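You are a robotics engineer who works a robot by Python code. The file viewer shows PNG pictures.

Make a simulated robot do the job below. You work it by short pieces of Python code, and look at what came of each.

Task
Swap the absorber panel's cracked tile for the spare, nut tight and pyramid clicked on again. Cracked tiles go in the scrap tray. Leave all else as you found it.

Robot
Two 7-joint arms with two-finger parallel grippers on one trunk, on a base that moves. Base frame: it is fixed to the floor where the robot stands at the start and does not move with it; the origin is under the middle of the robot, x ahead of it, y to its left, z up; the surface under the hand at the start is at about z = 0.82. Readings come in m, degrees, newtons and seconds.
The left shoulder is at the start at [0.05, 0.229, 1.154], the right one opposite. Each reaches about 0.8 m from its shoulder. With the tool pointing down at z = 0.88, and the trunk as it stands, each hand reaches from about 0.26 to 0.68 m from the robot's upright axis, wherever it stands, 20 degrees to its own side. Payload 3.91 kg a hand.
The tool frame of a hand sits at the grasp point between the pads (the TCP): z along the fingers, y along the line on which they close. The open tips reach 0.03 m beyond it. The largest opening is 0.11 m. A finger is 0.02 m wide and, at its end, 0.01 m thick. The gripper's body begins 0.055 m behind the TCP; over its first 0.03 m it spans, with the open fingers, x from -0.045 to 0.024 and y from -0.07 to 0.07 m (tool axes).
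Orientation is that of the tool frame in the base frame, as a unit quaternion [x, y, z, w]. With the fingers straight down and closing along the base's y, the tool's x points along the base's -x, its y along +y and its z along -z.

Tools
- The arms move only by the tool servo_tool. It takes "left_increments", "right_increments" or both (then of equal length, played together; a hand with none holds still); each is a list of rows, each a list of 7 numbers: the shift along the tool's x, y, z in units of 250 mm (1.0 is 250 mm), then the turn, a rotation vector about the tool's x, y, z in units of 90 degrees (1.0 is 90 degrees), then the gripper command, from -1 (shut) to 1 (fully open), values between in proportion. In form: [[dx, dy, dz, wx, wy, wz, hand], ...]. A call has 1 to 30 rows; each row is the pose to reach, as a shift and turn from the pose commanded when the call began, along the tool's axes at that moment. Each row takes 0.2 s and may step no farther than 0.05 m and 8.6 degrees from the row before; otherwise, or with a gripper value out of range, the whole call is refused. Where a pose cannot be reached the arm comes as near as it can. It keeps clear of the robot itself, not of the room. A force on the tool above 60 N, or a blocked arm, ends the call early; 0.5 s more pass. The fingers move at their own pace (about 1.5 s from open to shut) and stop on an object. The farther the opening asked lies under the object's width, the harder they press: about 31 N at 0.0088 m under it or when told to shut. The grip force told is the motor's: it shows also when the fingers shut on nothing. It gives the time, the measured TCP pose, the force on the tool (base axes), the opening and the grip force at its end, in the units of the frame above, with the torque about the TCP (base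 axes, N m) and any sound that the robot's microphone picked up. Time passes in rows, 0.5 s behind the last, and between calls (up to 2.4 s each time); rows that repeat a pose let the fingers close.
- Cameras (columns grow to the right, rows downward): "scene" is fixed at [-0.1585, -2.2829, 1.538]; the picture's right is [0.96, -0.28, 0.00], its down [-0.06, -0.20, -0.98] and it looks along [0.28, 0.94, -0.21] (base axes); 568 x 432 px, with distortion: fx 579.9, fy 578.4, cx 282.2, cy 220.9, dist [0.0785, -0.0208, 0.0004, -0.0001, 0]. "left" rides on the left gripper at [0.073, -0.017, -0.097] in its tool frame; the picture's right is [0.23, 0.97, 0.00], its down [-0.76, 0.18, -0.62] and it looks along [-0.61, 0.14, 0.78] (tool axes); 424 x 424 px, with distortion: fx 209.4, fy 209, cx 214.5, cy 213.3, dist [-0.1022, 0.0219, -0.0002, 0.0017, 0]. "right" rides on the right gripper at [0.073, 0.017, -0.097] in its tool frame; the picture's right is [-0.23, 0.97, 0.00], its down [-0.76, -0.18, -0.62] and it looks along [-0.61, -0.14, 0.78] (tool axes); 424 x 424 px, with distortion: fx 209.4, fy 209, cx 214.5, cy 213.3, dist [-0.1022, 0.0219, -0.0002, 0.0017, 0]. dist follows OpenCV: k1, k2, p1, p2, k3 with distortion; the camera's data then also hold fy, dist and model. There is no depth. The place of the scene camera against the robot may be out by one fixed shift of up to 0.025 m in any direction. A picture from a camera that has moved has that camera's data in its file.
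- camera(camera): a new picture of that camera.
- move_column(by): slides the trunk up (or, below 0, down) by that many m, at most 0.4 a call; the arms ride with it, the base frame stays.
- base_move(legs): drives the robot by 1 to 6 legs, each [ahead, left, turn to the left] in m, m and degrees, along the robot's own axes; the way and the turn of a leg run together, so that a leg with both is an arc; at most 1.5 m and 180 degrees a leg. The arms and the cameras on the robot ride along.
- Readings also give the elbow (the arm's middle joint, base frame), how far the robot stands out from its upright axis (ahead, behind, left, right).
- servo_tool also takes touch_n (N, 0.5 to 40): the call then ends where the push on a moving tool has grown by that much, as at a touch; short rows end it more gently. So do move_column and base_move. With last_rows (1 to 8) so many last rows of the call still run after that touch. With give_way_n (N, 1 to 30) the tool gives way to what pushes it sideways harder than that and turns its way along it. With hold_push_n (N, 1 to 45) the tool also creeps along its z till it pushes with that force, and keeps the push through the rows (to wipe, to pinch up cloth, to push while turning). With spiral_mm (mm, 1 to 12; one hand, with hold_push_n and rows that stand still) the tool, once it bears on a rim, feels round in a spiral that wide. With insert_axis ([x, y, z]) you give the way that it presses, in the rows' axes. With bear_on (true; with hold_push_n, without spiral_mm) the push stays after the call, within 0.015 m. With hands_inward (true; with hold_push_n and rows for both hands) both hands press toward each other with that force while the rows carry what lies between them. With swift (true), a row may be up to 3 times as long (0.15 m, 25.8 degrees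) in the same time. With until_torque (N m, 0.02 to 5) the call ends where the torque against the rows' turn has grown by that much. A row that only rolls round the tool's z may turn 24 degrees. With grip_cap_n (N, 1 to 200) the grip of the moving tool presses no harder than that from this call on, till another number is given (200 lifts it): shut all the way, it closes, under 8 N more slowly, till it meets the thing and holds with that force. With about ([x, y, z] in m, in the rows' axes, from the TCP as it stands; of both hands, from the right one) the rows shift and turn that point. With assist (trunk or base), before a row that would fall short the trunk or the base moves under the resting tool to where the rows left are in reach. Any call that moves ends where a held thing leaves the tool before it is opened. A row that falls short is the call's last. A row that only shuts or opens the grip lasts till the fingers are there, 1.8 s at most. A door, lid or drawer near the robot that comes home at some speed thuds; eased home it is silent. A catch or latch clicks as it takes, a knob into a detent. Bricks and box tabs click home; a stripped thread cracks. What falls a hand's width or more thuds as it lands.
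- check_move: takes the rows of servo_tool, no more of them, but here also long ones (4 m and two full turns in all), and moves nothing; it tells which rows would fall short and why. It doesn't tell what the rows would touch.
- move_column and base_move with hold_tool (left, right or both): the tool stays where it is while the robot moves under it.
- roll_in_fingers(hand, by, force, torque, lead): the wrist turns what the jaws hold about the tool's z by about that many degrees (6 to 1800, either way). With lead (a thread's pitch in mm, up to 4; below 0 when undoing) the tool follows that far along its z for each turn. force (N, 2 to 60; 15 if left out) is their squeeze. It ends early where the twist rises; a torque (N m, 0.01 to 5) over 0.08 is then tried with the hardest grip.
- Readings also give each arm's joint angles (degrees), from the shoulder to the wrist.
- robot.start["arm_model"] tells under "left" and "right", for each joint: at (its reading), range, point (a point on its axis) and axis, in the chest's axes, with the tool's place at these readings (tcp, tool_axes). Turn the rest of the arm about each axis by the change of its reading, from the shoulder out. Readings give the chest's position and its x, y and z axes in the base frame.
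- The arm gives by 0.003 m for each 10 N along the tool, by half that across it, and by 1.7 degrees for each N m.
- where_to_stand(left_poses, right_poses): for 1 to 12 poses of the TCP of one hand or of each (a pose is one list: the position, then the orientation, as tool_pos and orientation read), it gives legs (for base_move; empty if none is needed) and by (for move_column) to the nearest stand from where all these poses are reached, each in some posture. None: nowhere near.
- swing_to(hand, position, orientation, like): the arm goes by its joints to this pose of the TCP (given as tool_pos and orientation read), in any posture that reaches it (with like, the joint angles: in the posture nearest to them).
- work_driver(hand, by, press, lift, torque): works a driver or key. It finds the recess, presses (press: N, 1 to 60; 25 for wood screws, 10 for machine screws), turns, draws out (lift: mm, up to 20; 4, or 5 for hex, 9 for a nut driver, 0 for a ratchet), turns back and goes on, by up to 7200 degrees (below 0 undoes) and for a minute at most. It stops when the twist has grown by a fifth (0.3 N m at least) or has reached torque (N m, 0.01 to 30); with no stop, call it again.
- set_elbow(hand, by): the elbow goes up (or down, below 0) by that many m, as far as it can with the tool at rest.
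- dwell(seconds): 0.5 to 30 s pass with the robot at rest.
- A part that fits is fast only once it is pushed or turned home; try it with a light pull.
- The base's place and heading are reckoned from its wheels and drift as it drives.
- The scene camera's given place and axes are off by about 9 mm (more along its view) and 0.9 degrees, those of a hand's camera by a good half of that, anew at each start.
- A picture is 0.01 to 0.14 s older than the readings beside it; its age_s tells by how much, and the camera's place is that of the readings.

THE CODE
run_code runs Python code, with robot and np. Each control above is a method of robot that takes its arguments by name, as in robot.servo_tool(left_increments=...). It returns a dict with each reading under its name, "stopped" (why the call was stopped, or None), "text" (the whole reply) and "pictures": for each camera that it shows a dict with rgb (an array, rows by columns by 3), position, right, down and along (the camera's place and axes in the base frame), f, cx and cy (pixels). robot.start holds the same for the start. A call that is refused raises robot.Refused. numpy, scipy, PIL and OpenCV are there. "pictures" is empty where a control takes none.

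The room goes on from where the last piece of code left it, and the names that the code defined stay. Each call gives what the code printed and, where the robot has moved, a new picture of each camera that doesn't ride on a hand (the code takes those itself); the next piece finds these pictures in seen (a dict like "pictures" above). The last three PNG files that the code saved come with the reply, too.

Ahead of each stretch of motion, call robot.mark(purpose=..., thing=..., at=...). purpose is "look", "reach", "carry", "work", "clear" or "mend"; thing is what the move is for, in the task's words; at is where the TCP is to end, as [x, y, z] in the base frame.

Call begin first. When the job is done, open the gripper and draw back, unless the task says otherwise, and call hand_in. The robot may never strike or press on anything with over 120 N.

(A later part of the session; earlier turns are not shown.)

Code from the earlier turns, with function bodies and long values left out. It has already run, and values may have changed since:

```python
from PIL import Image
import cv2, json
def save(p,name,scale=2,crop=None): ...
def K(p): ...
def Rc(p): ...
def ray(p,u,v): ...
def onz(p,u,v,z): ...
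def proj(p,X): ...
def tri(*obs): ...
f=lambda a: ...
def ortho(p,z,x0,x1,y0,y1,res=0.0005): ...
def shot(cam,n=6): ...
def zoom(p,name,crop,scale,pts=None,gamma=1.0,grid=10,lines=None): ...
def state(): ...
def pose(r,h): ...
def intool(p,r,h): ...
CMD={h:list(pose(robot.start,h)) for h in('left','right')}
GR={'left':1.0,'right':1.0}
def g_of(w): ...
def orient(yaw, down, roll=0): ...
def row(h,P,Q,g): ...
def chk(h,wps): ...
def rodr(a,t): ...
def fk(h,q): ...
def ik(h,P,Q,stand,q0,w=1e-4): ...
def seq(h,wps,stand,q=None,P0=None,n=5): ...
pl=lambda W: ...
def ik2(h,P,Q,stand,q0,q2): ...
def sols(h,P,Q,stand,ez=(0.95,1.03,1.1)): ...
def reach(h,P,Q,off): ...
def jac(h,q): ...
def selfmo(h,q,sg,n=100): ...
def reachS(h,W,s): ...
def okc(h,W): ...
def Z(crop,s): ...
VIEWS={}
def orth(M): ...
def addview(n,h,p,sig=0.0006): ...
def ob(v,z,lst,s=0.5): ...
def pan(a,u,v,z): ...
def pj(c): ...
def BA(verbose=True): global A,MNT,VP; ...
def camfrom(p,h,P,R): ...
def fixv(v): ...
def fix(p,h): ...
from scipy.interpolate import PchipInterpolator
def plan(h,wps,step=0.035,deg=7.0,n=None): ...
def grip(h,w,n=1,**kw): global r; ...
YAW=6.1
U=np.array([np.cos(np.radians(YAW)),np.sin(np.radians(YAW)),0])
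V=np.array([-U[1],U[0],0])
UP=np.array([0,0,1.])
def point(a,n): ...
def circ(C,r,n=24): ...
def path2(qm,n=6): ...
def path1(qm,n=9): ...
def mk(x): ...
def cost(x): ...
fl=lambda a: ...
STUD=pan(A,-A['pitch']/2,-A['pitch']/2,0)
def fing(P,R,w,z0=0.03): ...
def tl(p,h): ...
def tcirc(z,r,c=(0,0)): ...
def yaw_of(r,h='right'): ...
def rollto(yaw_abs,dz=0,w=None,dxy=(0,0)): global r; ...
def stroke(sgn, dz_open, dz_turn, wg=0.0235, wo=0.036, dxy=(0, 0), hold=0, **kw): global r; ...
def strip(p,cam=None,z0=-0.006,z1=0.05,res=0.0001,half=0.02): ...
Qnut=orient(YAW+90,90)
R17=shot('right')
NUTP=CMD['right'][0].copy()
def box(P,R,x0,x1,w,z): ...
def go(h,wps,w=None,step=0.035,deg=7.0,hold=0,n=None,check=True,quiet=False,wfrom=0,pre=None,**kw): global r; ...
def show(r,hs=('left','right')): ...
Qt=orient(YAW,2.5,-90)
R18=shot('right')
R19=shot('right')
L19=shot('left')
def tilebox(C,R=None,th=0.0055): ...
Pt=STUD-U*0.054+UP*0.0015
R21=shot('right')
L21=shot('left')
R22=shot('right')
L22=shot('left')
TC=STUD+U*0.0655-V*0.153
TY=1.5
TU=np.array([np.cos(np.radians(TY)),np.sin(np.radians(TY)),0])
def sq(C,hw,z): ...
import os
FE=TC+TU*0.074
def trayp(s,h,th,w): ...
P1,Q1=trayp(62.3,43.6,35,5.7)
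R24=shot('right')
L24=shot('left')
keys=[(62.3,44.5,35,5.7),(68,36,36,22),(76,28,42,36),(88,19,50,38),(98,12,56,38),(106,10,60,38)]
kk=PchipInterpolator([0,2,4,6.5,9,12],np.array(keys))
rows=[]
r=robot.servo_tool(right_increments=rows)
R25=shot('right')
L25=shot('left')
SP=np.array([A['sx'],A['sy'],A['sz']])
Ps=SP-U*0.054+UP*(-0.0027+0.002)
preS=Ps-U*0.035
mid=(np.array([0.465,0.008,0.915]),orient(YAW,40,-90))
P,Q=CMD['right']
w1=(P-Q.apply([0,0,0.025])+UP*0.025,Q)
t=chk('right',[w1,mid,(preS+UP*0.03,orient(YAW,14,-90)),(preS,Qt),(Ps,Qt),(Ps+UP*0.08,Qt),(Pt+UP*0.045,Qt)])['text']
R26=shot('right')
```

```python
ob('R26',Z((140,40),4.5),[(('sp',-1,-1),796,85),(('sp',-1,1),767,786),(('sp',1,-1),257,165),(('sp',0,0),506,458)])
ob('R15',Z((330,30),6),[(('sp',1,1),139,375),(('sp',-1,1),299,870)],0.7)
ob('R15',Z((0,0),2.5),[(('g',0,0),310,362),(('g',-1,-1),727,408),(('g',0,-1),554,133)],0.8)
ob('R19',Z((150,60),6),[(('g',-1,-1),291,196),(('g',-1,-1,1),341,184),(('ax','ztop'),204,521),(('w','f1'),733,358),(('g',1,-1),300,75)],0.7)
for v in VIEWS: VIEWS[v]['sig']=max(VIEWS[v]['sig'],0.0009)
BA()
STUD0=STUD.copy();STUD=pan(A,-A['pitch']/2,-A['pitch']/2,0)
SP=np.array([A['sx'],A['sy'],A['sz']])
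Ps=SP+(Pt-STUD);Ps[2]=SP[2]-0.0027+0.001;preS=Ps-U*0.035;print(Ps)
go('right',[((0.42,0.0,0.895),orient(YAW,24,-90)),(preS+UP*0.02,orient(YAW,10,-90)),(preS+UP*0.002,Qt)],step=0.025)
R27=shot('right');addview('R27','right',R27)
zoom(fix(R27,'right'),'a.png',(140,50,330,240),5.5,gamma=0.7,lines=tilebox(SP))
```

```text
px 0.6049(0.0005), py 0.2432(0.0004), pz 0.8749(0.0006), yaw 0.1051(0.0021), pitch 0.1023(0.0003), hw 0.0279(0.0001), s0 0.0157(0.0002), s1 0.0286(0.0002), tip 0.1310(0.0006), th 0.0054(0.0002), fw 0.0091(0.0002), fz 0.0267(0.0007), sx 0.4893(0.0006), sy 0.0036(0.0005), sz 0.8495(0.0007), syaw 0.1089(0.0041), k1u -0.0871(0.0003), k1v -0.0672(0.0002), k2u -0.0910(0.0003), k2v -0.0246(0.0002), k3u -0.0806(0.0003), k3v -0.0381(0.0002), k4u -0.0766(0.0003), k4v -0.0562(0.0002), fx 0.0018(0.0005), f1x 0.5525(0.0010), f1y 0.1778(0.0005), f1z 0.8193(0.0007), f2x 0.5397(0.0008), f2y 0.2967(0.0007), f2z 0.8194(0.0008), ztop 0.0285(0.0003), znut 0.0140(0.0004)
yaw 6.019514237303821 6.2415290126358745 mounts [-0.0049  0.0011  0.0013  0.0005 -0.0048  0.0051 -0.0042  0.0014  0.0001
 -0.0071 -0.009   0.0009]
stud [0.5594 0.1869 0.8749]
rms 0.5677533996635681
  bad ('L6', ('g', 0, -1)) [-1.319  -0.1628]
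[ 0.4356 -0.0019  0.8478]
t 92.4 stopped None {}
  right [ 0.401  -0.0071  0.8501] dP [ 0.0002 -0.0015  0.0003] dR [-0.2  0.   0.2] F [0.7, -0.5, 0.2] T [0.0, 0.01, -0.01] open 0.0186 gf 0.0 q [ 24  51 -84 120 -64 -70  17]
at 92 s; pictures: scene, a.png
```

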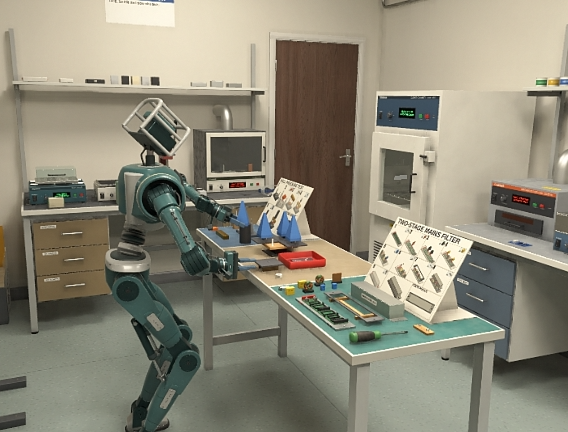

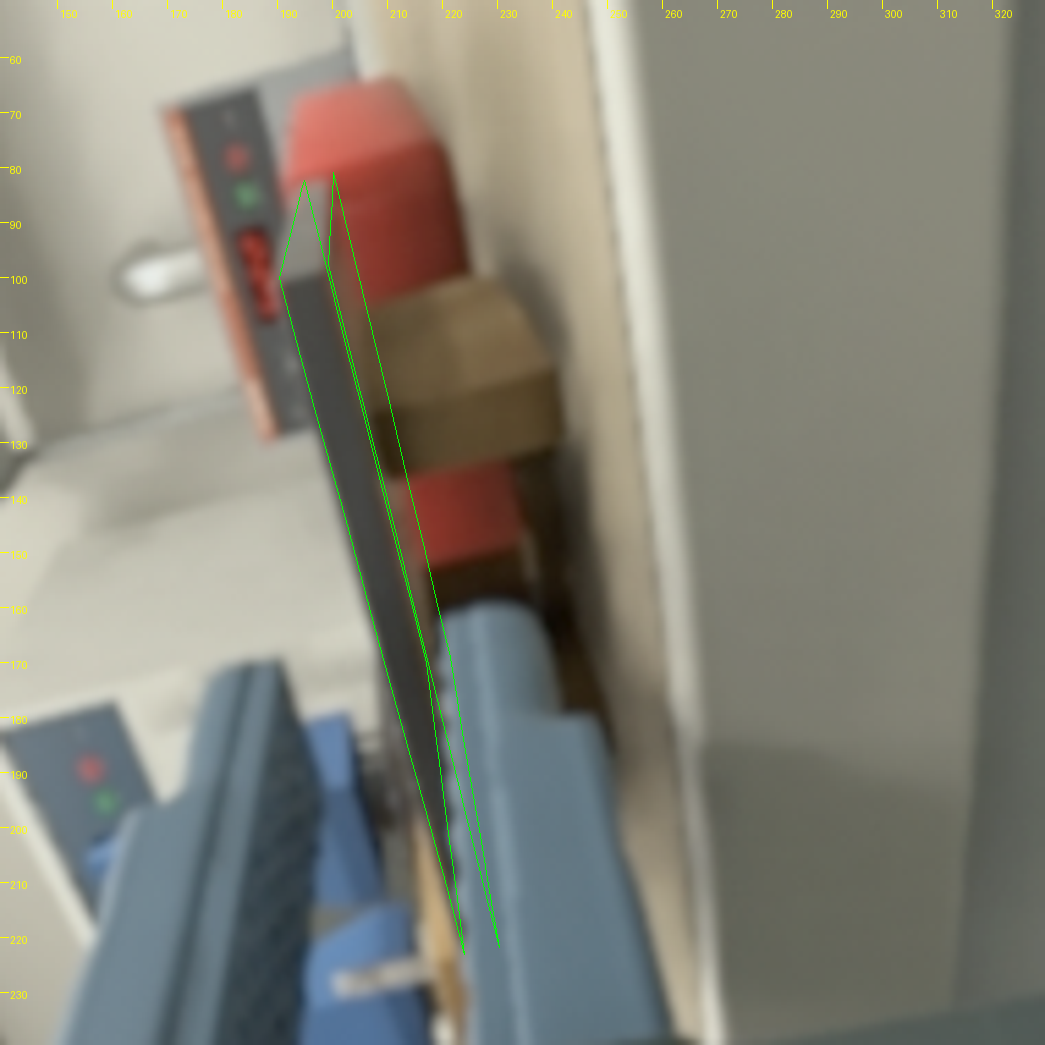

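```python
X=onz(fix(R27,'right'),242.2,129.5,0.8193)-SP;print('rail',X@U,X@V);assert X@V<-0.015
Ps[2]=0.851;Ps[1]+=0.0005
go('right',[(Ps,Qt)],step=0.006,touch_n=4)
assert not r['stopped']
R28=shot('right');addview('R28','right',R28)
grip('right',0,3)
R29=shot('right')
def side(ps,crop,s,name,gamma=.7):
    ims=[]
    for p in ps: zoom(p,'_t.png',crop,s,gamma=gamma);ims.append(np.array(Image.open('_t.png')))
    os.remove('_t.png');Image.fromarray(np.hstack(ims)).save(name)
side([R22,R29],(160,70,240,210),8,'a.png')
```

```text
rail -0.02390221570150021 -0.016620111512906842
t 94.6 stopped None {}
  right [ 0.435  -0.0011  0.8512] dP [-0.0006  0.0003  0.0002] dR [ 0.3 -0.2 -0. ] F [-0.6, 0.5, -0.4] T [0.01, 0.01, 0.02] open 0.0186 gf 0.1 q [ 27  49 -82 116 -60 -67  17]
t 95.5 stopped None {}
  right [ 0.4337 -0.001   0.8511] dP [-0.0019  0.0004  0.0001] dR [ 0.2 -0.1  0. ] F [0.08, -0.03, -0.46] T [-0.06, -0.07, 0.03] open 0.0059 gf 31.0 q [ 27  49 -82 116 -60 -67  17]
at 96 s; pictures: scene, a.png
```

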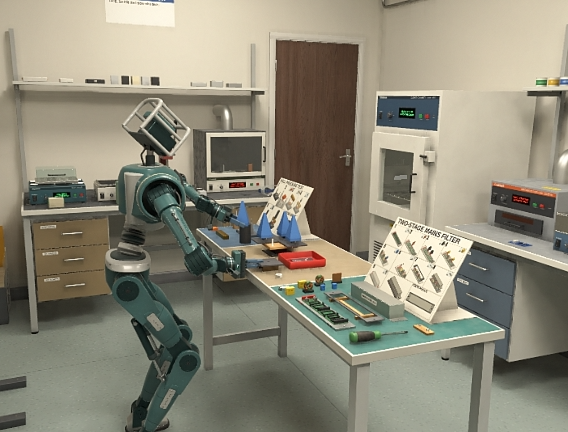

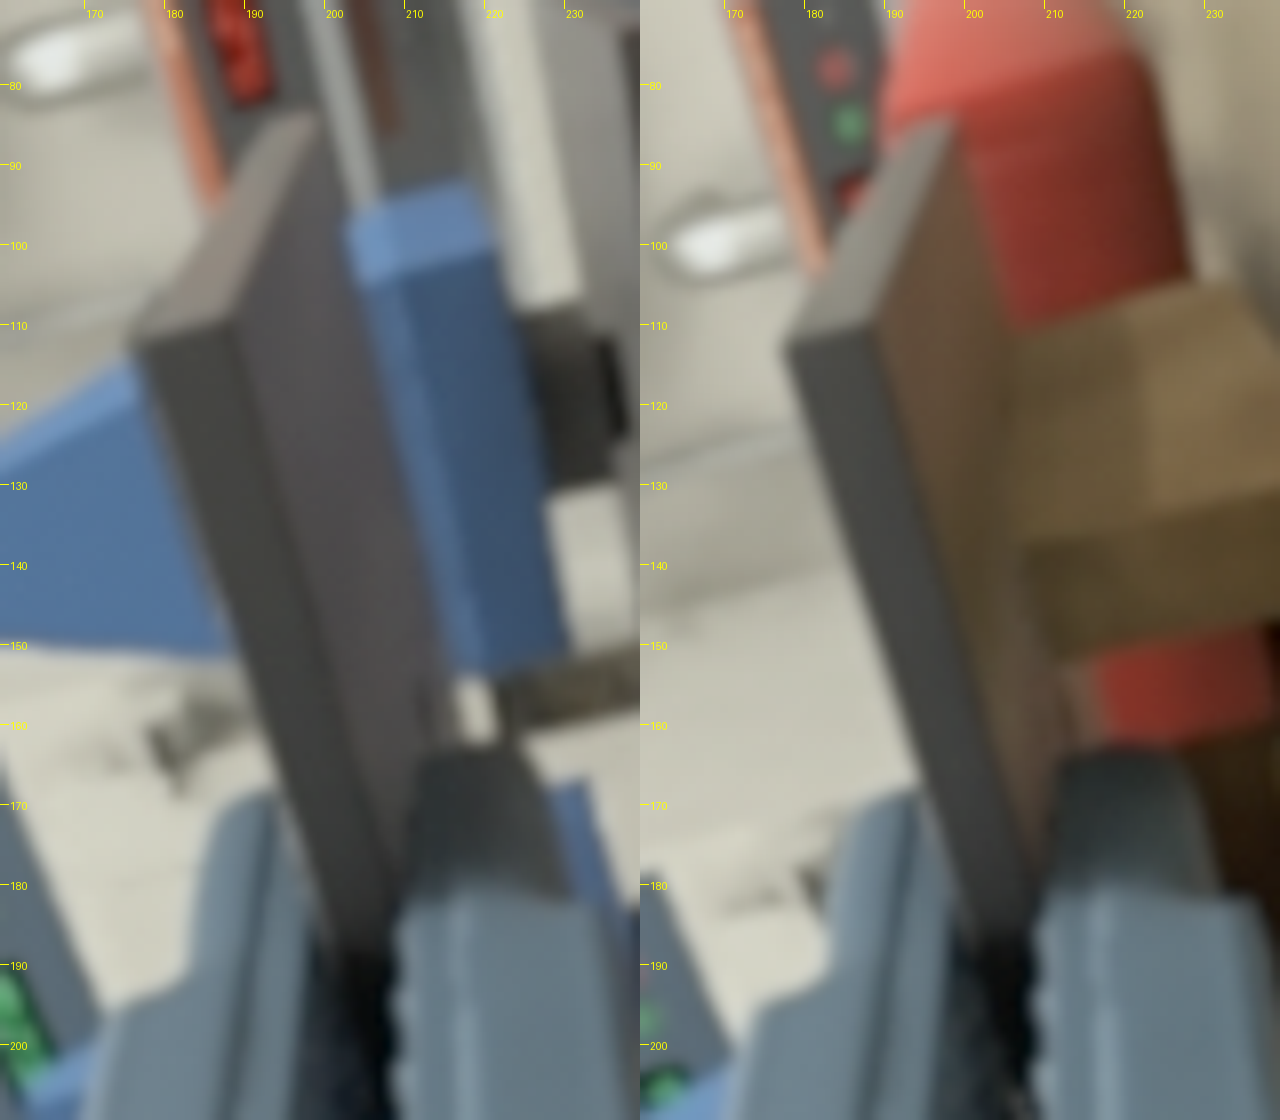

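```python
robot.mark(purpose='carry',thing='spare tile',at=fl(Pt))
go('right',[(Ps+UP*0.05,Qt),(Ps+UP*0.075+V*0.04+U*0.015,Qt),(Pt+UP*0.05-V*0.03-U*0.008,Qt),(Pt+UP*0.039,Qt)],step=0.025,hold=2)
R30=shot('right');L30=shot('left');addview('R30','right',R30)
side([R22,R30],(170,70,280,200),7,'a.png');side([L22,L30],(100,75,200,155),8,'b.png')
print(VIEWS['R22']['P'],VIEWS['R30']['P'])
def shift(a,b,c):
    ga=a['rgb'].astype(np.float32).mean(2);gb=b['rgb'].astype(np.float32).mean(2)
    W=np.array([[1,0,c[0]],[0,1,c[1]]],np.float32);T=np.ascontiguousarray(ga[c[1]:c[3],c[0]:c[2]])
    m=8;res=cv2.matchTemplate(gb[c[1]-m:c[3]+m,c[0]-m:c[2]+m],T,cv2.TM_CCOEFF_NORMED);_,_,_,l=cv2.minMaxLoc(res);W[0,2]+=l[0]-m;W[1,2]+=l[1]-m
    try: cc,W=cv2.findTransformECC(T,gb,W,cv2.MOTION_TRANSLATION,(3,100,1e-6),None,1)
    except Exception as e: cc=-1
    return np.array([W[0,2]-c[0],W[1,2]-c[1]]).round(2),round(cc,3)
print('R stud',shift(R22,R30,(225,140,268,165)),'backing',shift(R22,R30,(260,115,295,140)),'tile near',shift(R22,R30,(180,105,193,118)),'far',shift(R22,R30,(188,79,202,92)))
print('L bg',shift(L22,L30,(190,70,280,110)),'hand',shift(L22,L30,(45,120,85,150)),'tile',shift(L22,L30,(140,118,186,142)))
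```

```text
t 98.7 stopped None {}
  right [0.5039 0.1822 0.9167] dP [-0.0017  0.0007  0.0014] dR [0.1 0.  0.1] F [-0.34, 0.0, -2.95] T [-0.02, 0.14, 0.03] open 0.0059 gf 30.9 q [ 39  15 -79 101 -45 -73  -4]
[0.5043 0.1818 0.9152] [0.5039 0.1814 0.9159]
R stud (array([ 0.56, -1.65], dtype=float32), 0.985) backing (array([ 0.77, -2.1 ], dtype=float32), 0.995) tile near (array([0.39, 0.42], dtype=float32), 0.997) far (array([0.28, 0.01], dtype=float32), 0.996)
L bg (array([ 0.25, -0.06], dtype=float32), 0.999) hand (array([-0.19,  0.98], dtype=float32), 0.988) tile (array([0.  , 0.64], dtype=float32), 0.983)
at 99 s; pictures: scene, a.png, b.png
```

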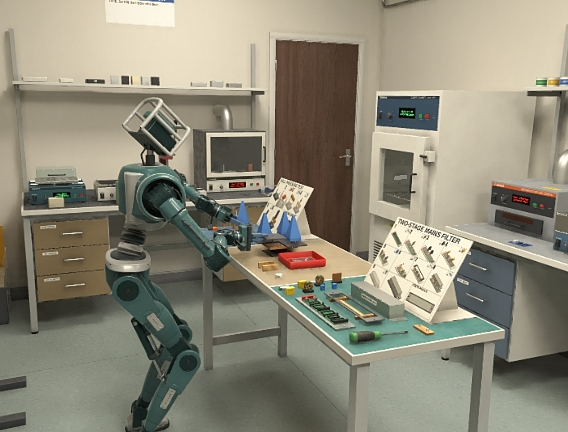

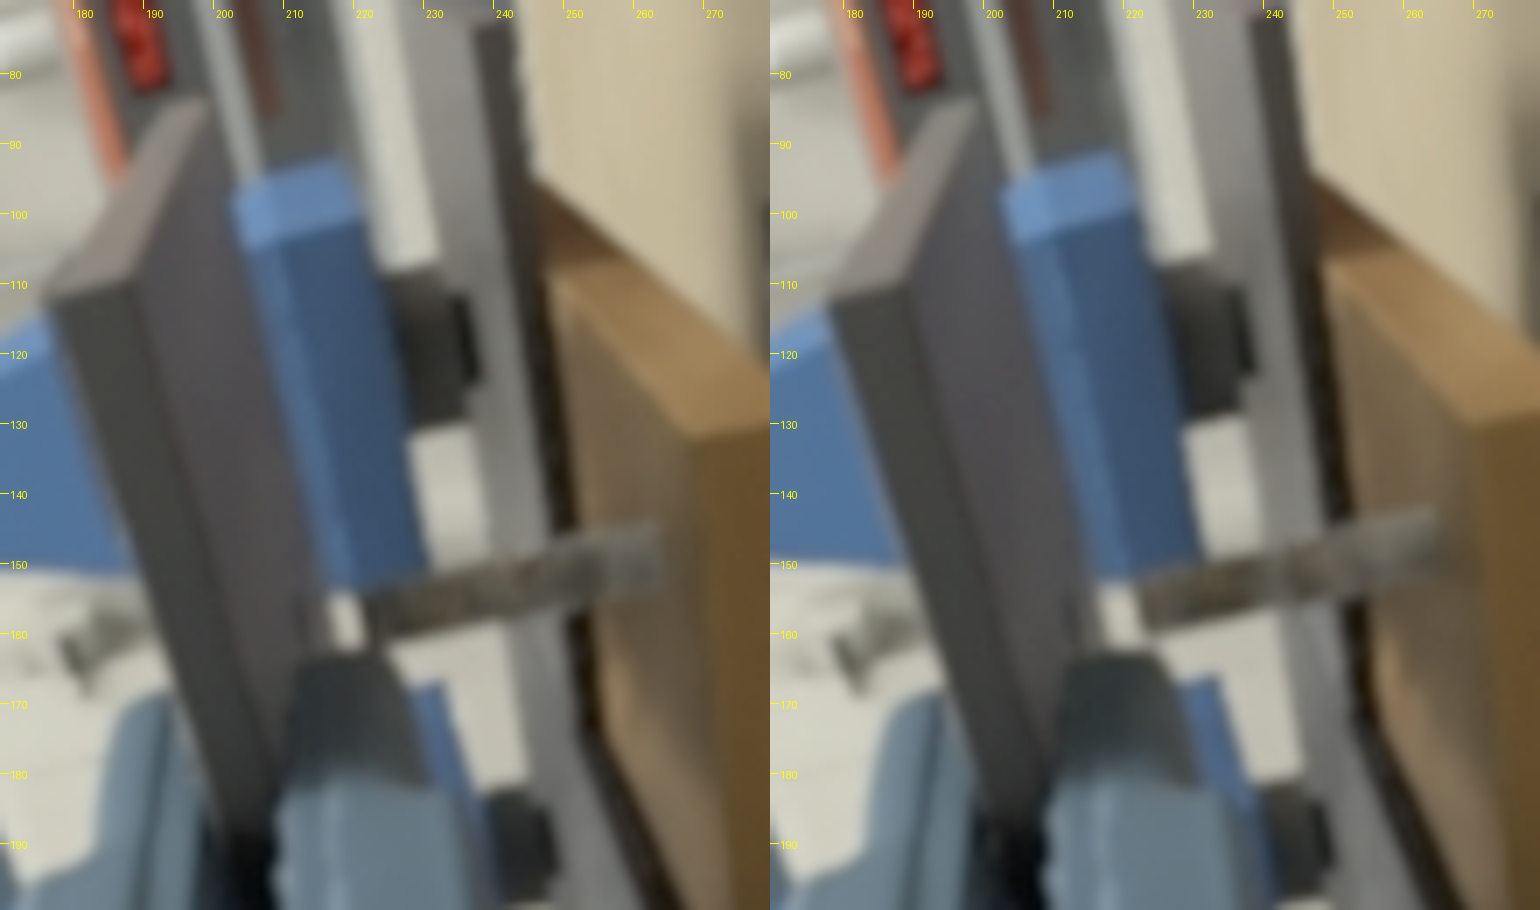

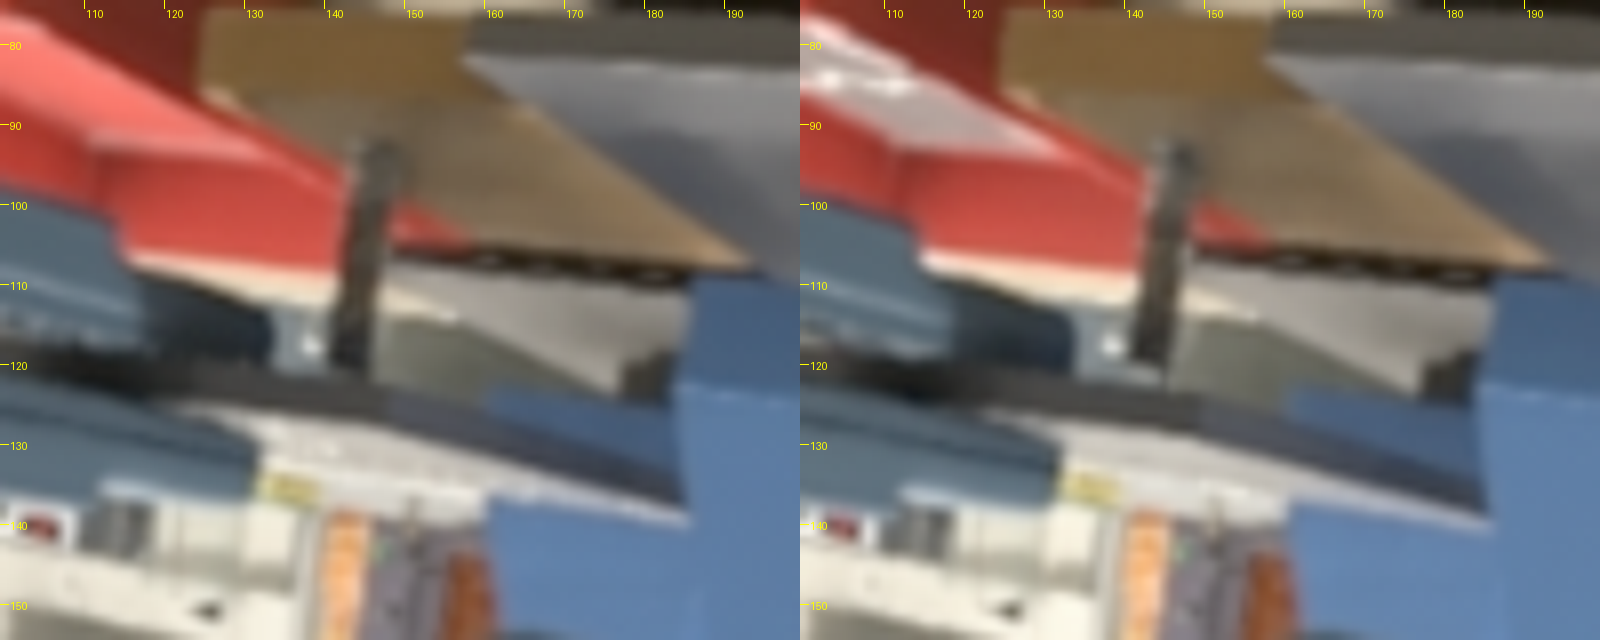

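```python
Pt2=Pt+U*0.0005-V*0.0007
go('right',[(Pt2+UP*0.036,Qt),(Pt2-UP*0.001,Qt)],n=14,touch_n=3)
R31=shot('right');L31=shot('left');addview('R31','right',R31)
side([R21,R31],(170,70,280,200),7,'a.png');side([L21,L31],(100,60,200,140),8,'b.png')
```

```text
t 100.5 stopped stopped in row 6 (right hand): the force on the tool changed by as much as was asked; the commanded pose now lies on the row's line, as far along as the tool got {}
  right [0.5045 0.1819 0.905 ] dP [-0.0016  0.0011  0.0297] dR [0.1 0.  0.1] F [-1.0, -0.7, -2.9] T [-0.02, 0.16, 0.01] open 0.0059 gf 30.8 q [ 39  15 -80  99 -46 -72  -3]
at 100 s; pictures: scene, a.png, b.png
```

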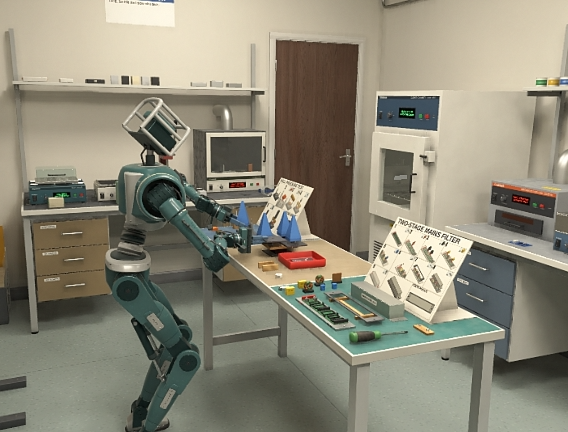

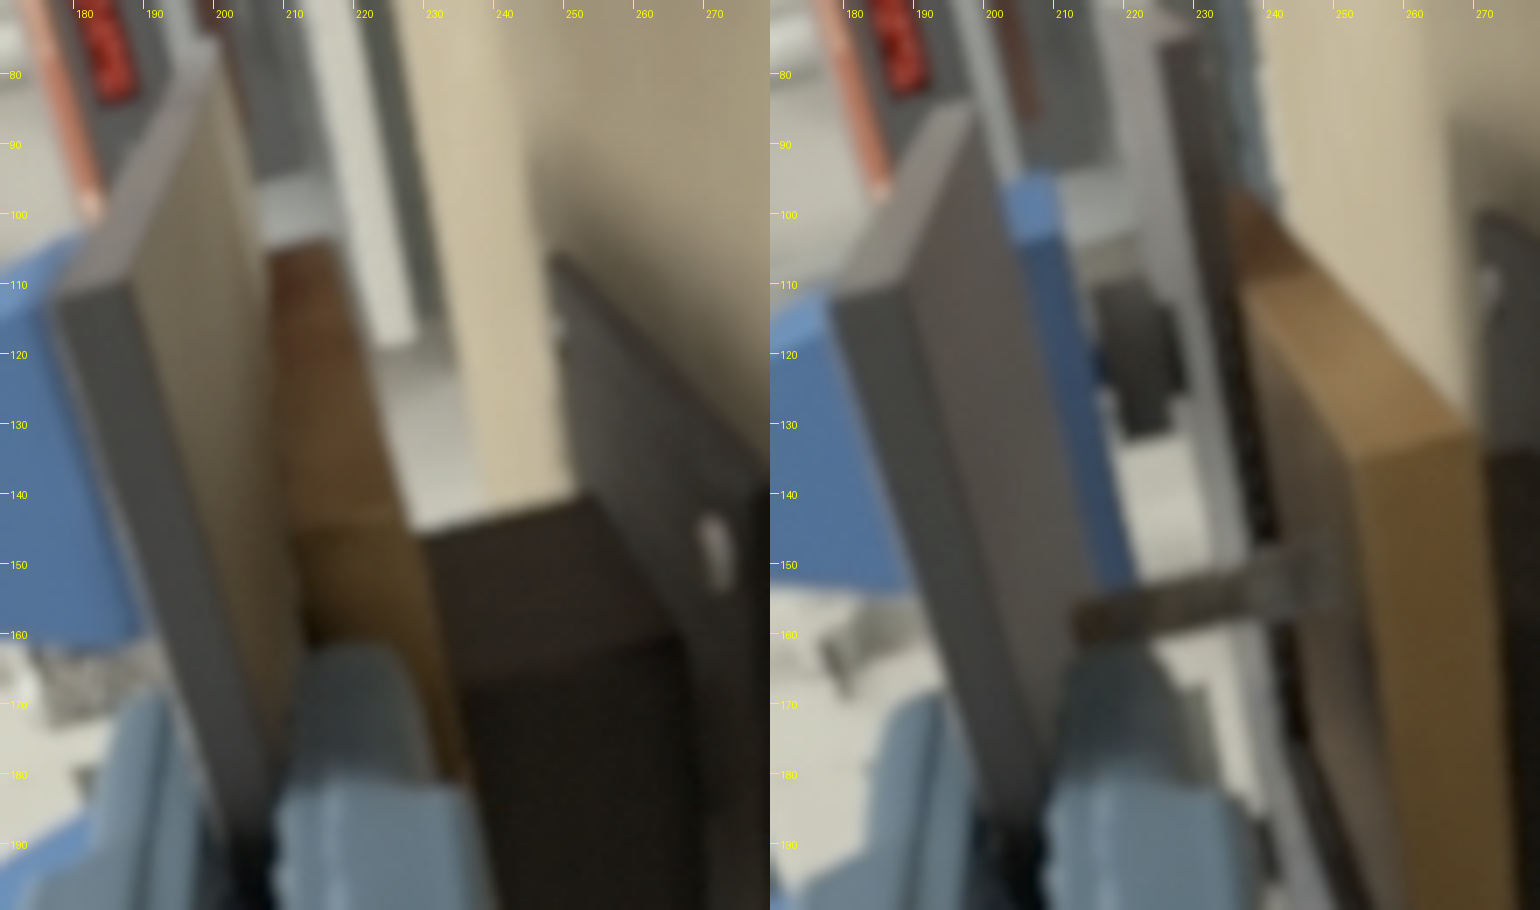

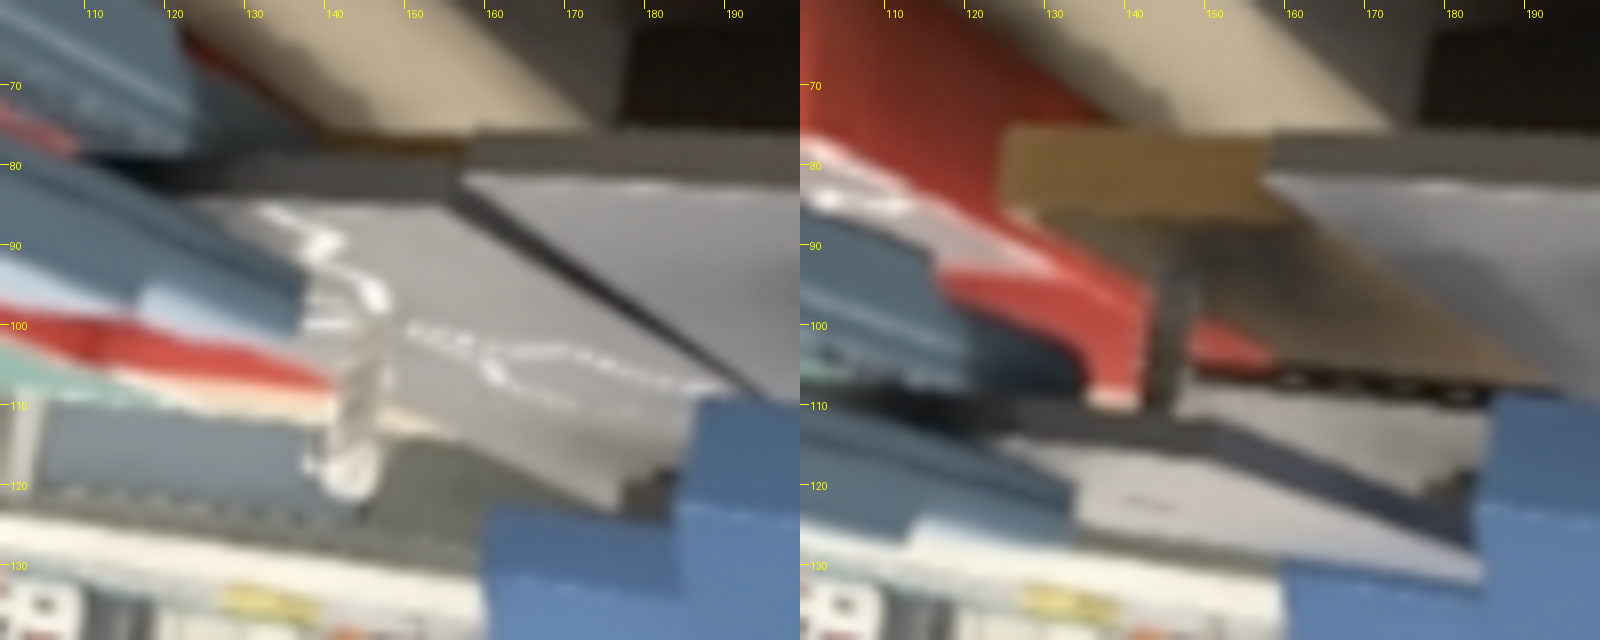

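```python
CMD['right'][0]=np.array([Pt2[0],Pt2[1],CMD['right'][0][2]])
go('right',[(Pt2-UP*0.0005,Qt)],n=10,touch_n=7,hold=2)
R32=shot('right');L32=shot('left');addview('R32','right',R32)
side([R21,R32],(170,70,280,200),7,'a.png');side([L21,L32],(100,60,200,140),8,'b.png')
```

```text
t 103.0 stopped None {}
  right [0.5026 0.1805 0.8793] dP [-0.0035 -0.0003  0.0035] dR [ 0.1 -1.1 -0. ] F [-0.89, -0.34, 2.0] T [0.04, -0.44, 0.01] open 0.0059 gf 30.6 q [ 37  14 -81  94 -51 -71   2]
at 103 s; pictures: scene, a.png, b.png
```

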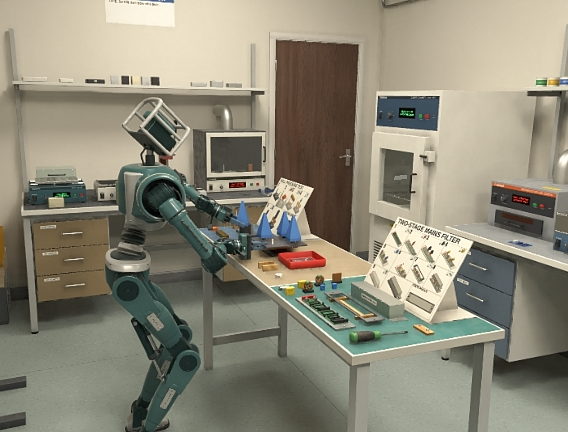

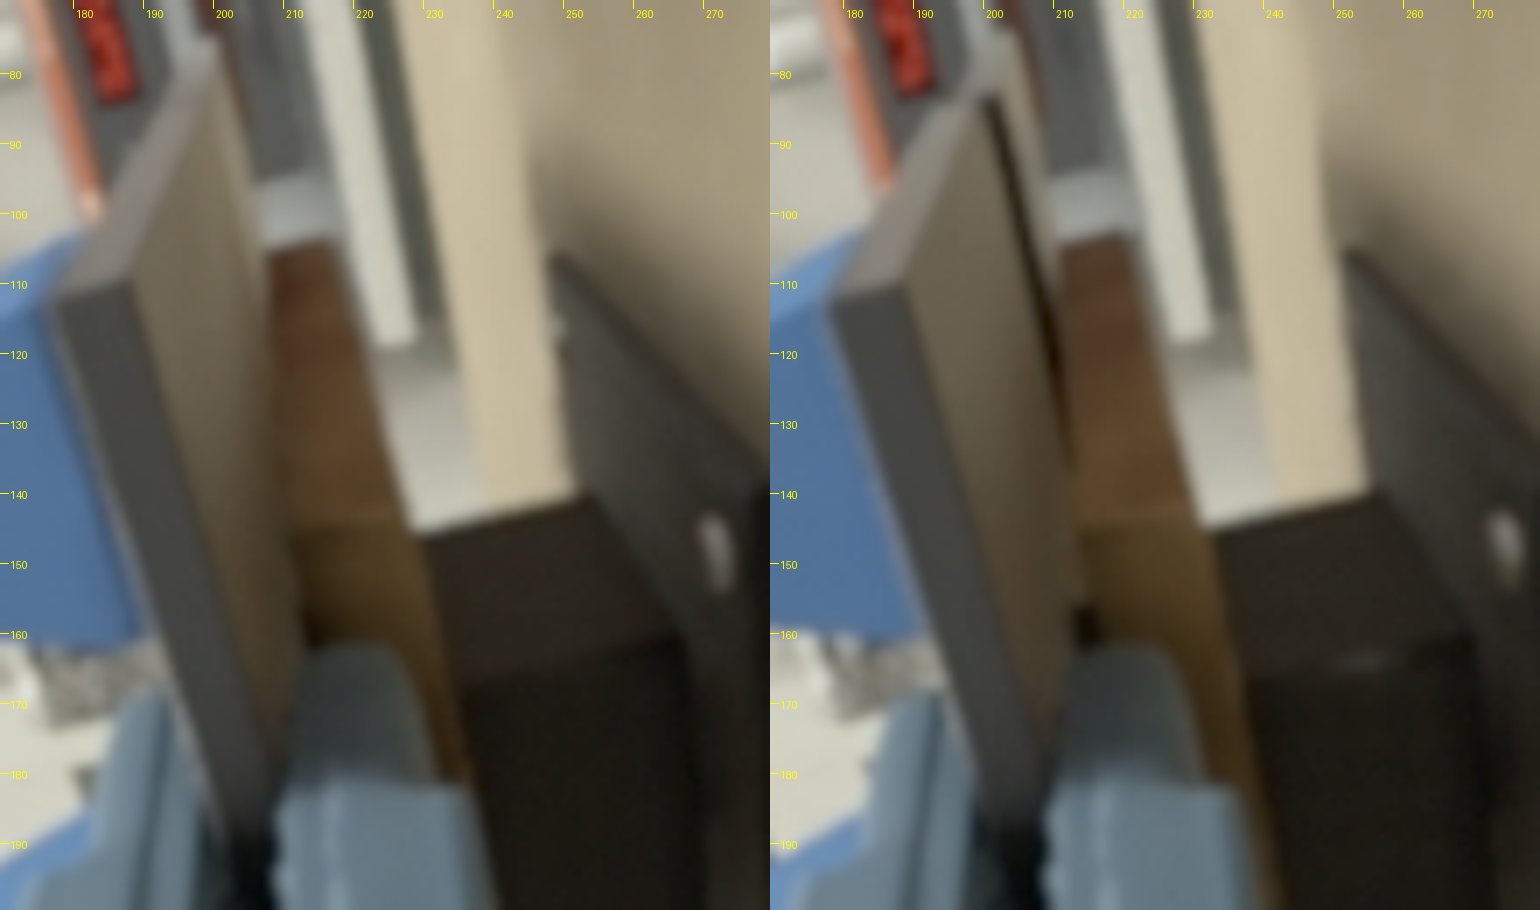

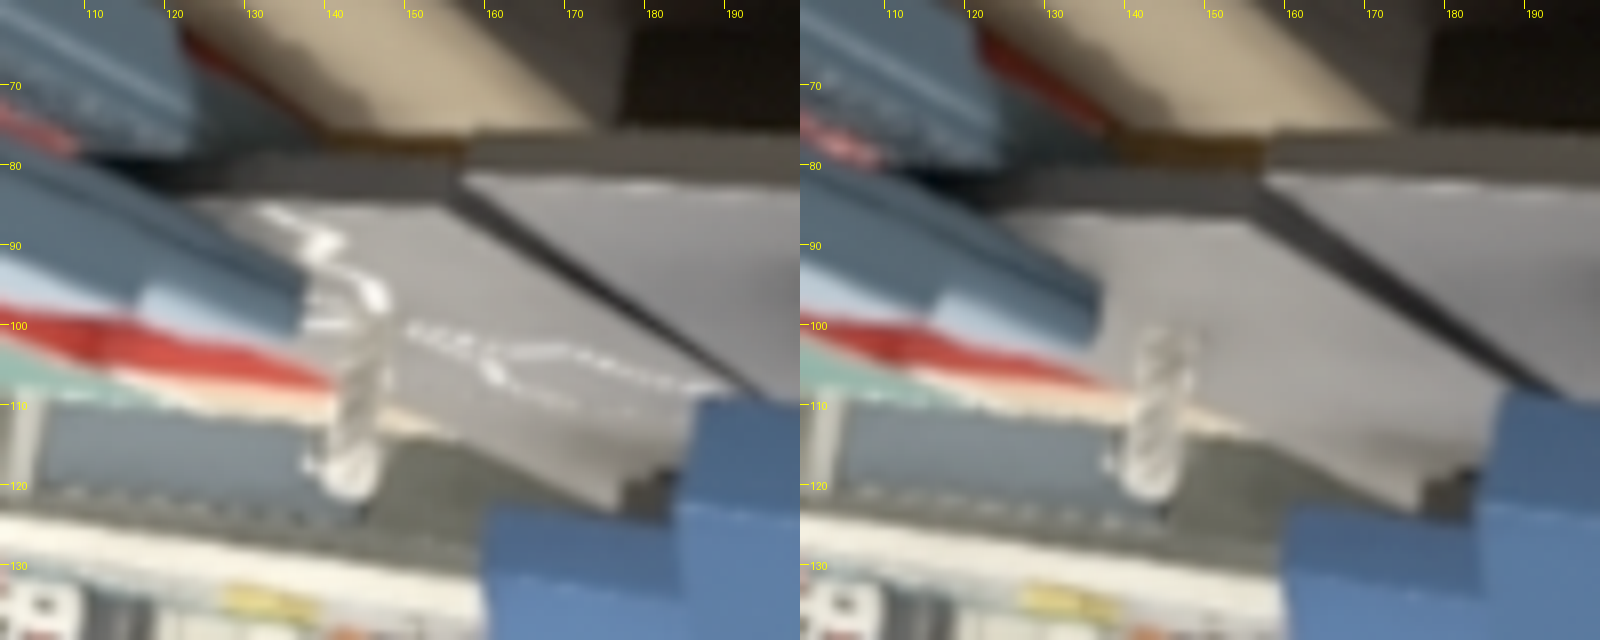

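```python
go('right',[(CMD['right'][0]-U*0.0015+UP*0.0005,Qt)],n=3,hold=2)
R33=shot('right');L33=shot('left');addview('R33','right',R33)
side([R21,R33],(170,70,280,200),7,'a.png');side([L21,L33],(100,60,200,140),8,'b.png')
```

```text
t 104.1 stopped None {}
  right [0.5028 0.1816 0.8764] dP [-0.0019  0.0009  0.0001] dR [ 0.1 -0.7  0. ] F [2.1, 0.57, -0.7] T [0.01, -0.11, 0.06] open 0.0059 gf 31.4 q [ 36  15 -81  95 -50 -71   2]
at 104 s; pictures: scene, a.png, b.png
```

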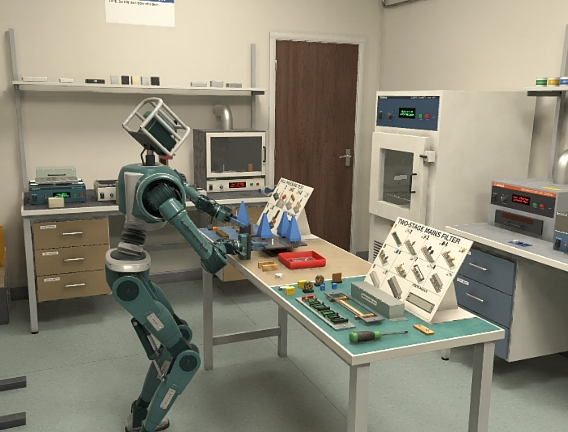

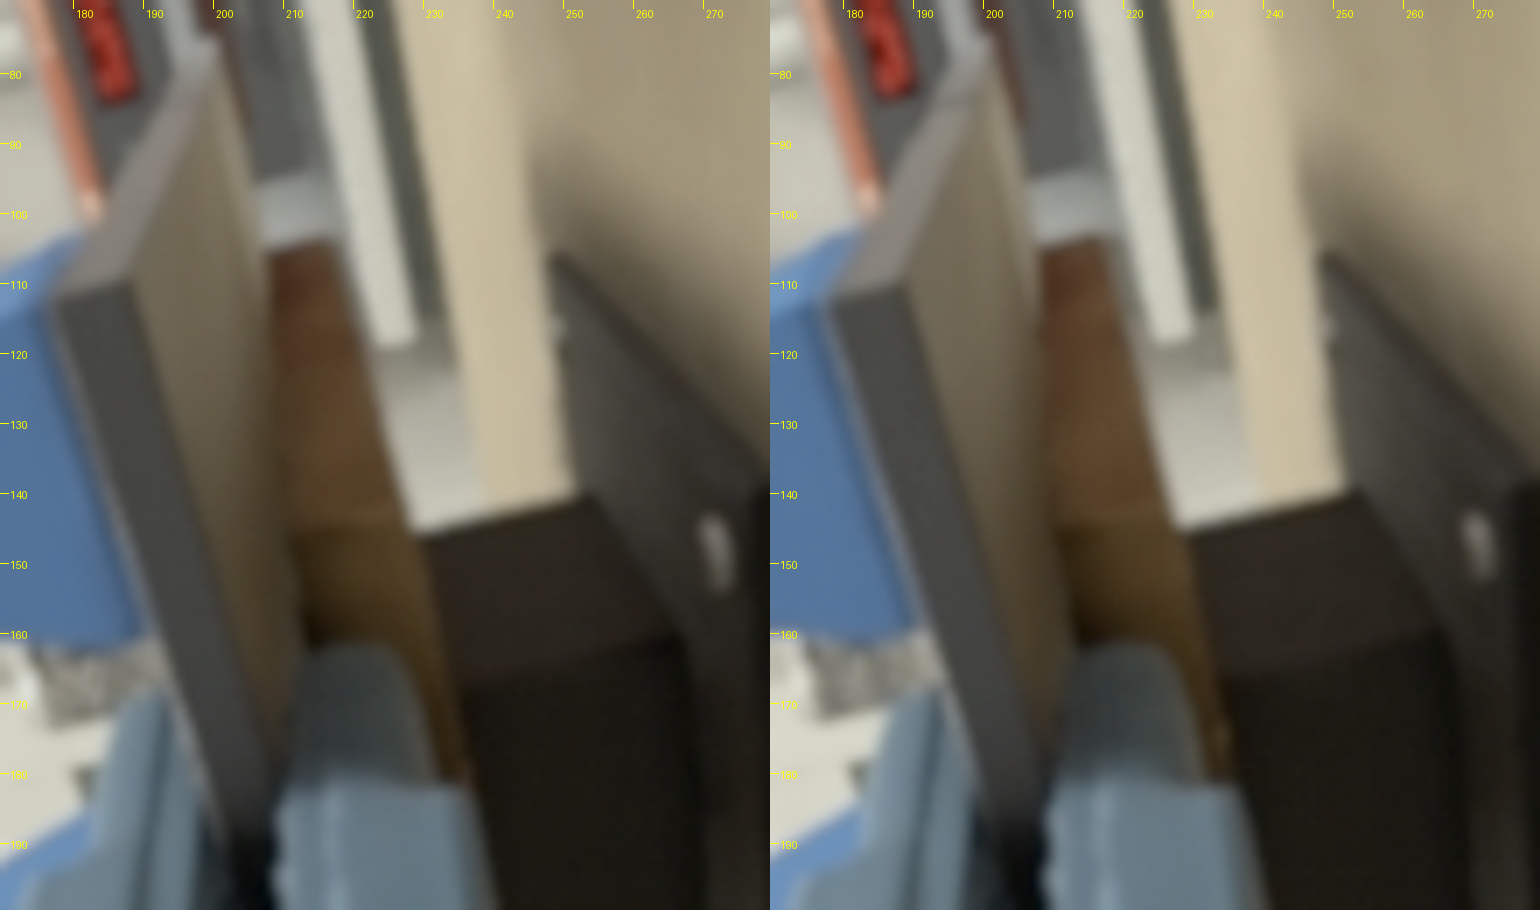

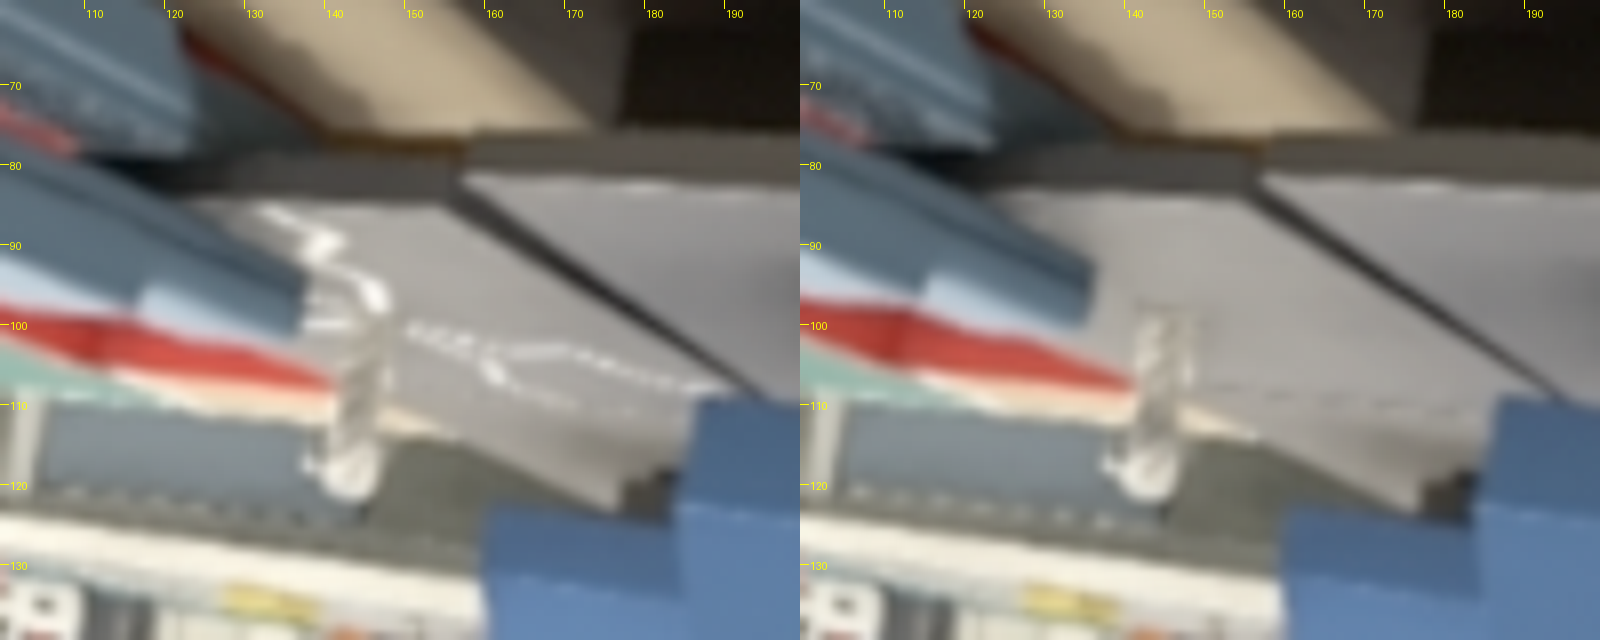

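```python
P=CMD['right'][0].copy()
robot.mark(purpose='clear',thing='spare tile',at=fl(P-U*0.045))
go('right',[(P-U*0.045,Qt)],pre=0.024,step=0.015)
R34=shot('right');L34=shot('left')
robot.mark(purpose='reach',thing='nut',at=fl(NUTP))
go('right',[((0.452,0.15,0.92),orient(YAW,10,-90)),((0.48,-0.02,0.94),orient(YAW,55,-90)),(NUTP+UP*0.05+V*0.012,orient(YAW,84,-90)),(NUTP+UP*0.022,Qnut)],w=0.042,wfrom=4,deg=7.5)
R35=shot('right')
side([L19,L34],(70,55,210,135),6,'b.png');side([R19,R34],(170,60,260,220),6,'c.png');side([R17,R18,R35],(160,130,260,230),5.5,'a.png',gamma=1)
```

```text
t 106.1 stopped None {}
  right [0.4563 0.1753 0.8763] dP [-0.0036 -0.0006 -0.    ] dR [ 0.3 -0.1  0.1] F [0.5, 0.3, -0.8] T [0.0, 0.01, -0.03] open 0.0239 gf 0.0 q [ 33  17 -84 102 -53 -76   0]
t 109.6 stopped None {}
  right [ 0.4968 -0.1226  0.8741] dP [-0.0032  0.0024  0.0006] dR [ 0.  -0.2 -0.1] F [0.6, 0.0, 0.2] T [0.01, -0.03, 0.01] open 0.0419 gf 0.0 q [  52   44  -51   90   64 -100  -62]
at 110 s; pictures: scene, b.png, c.png, a.png
```

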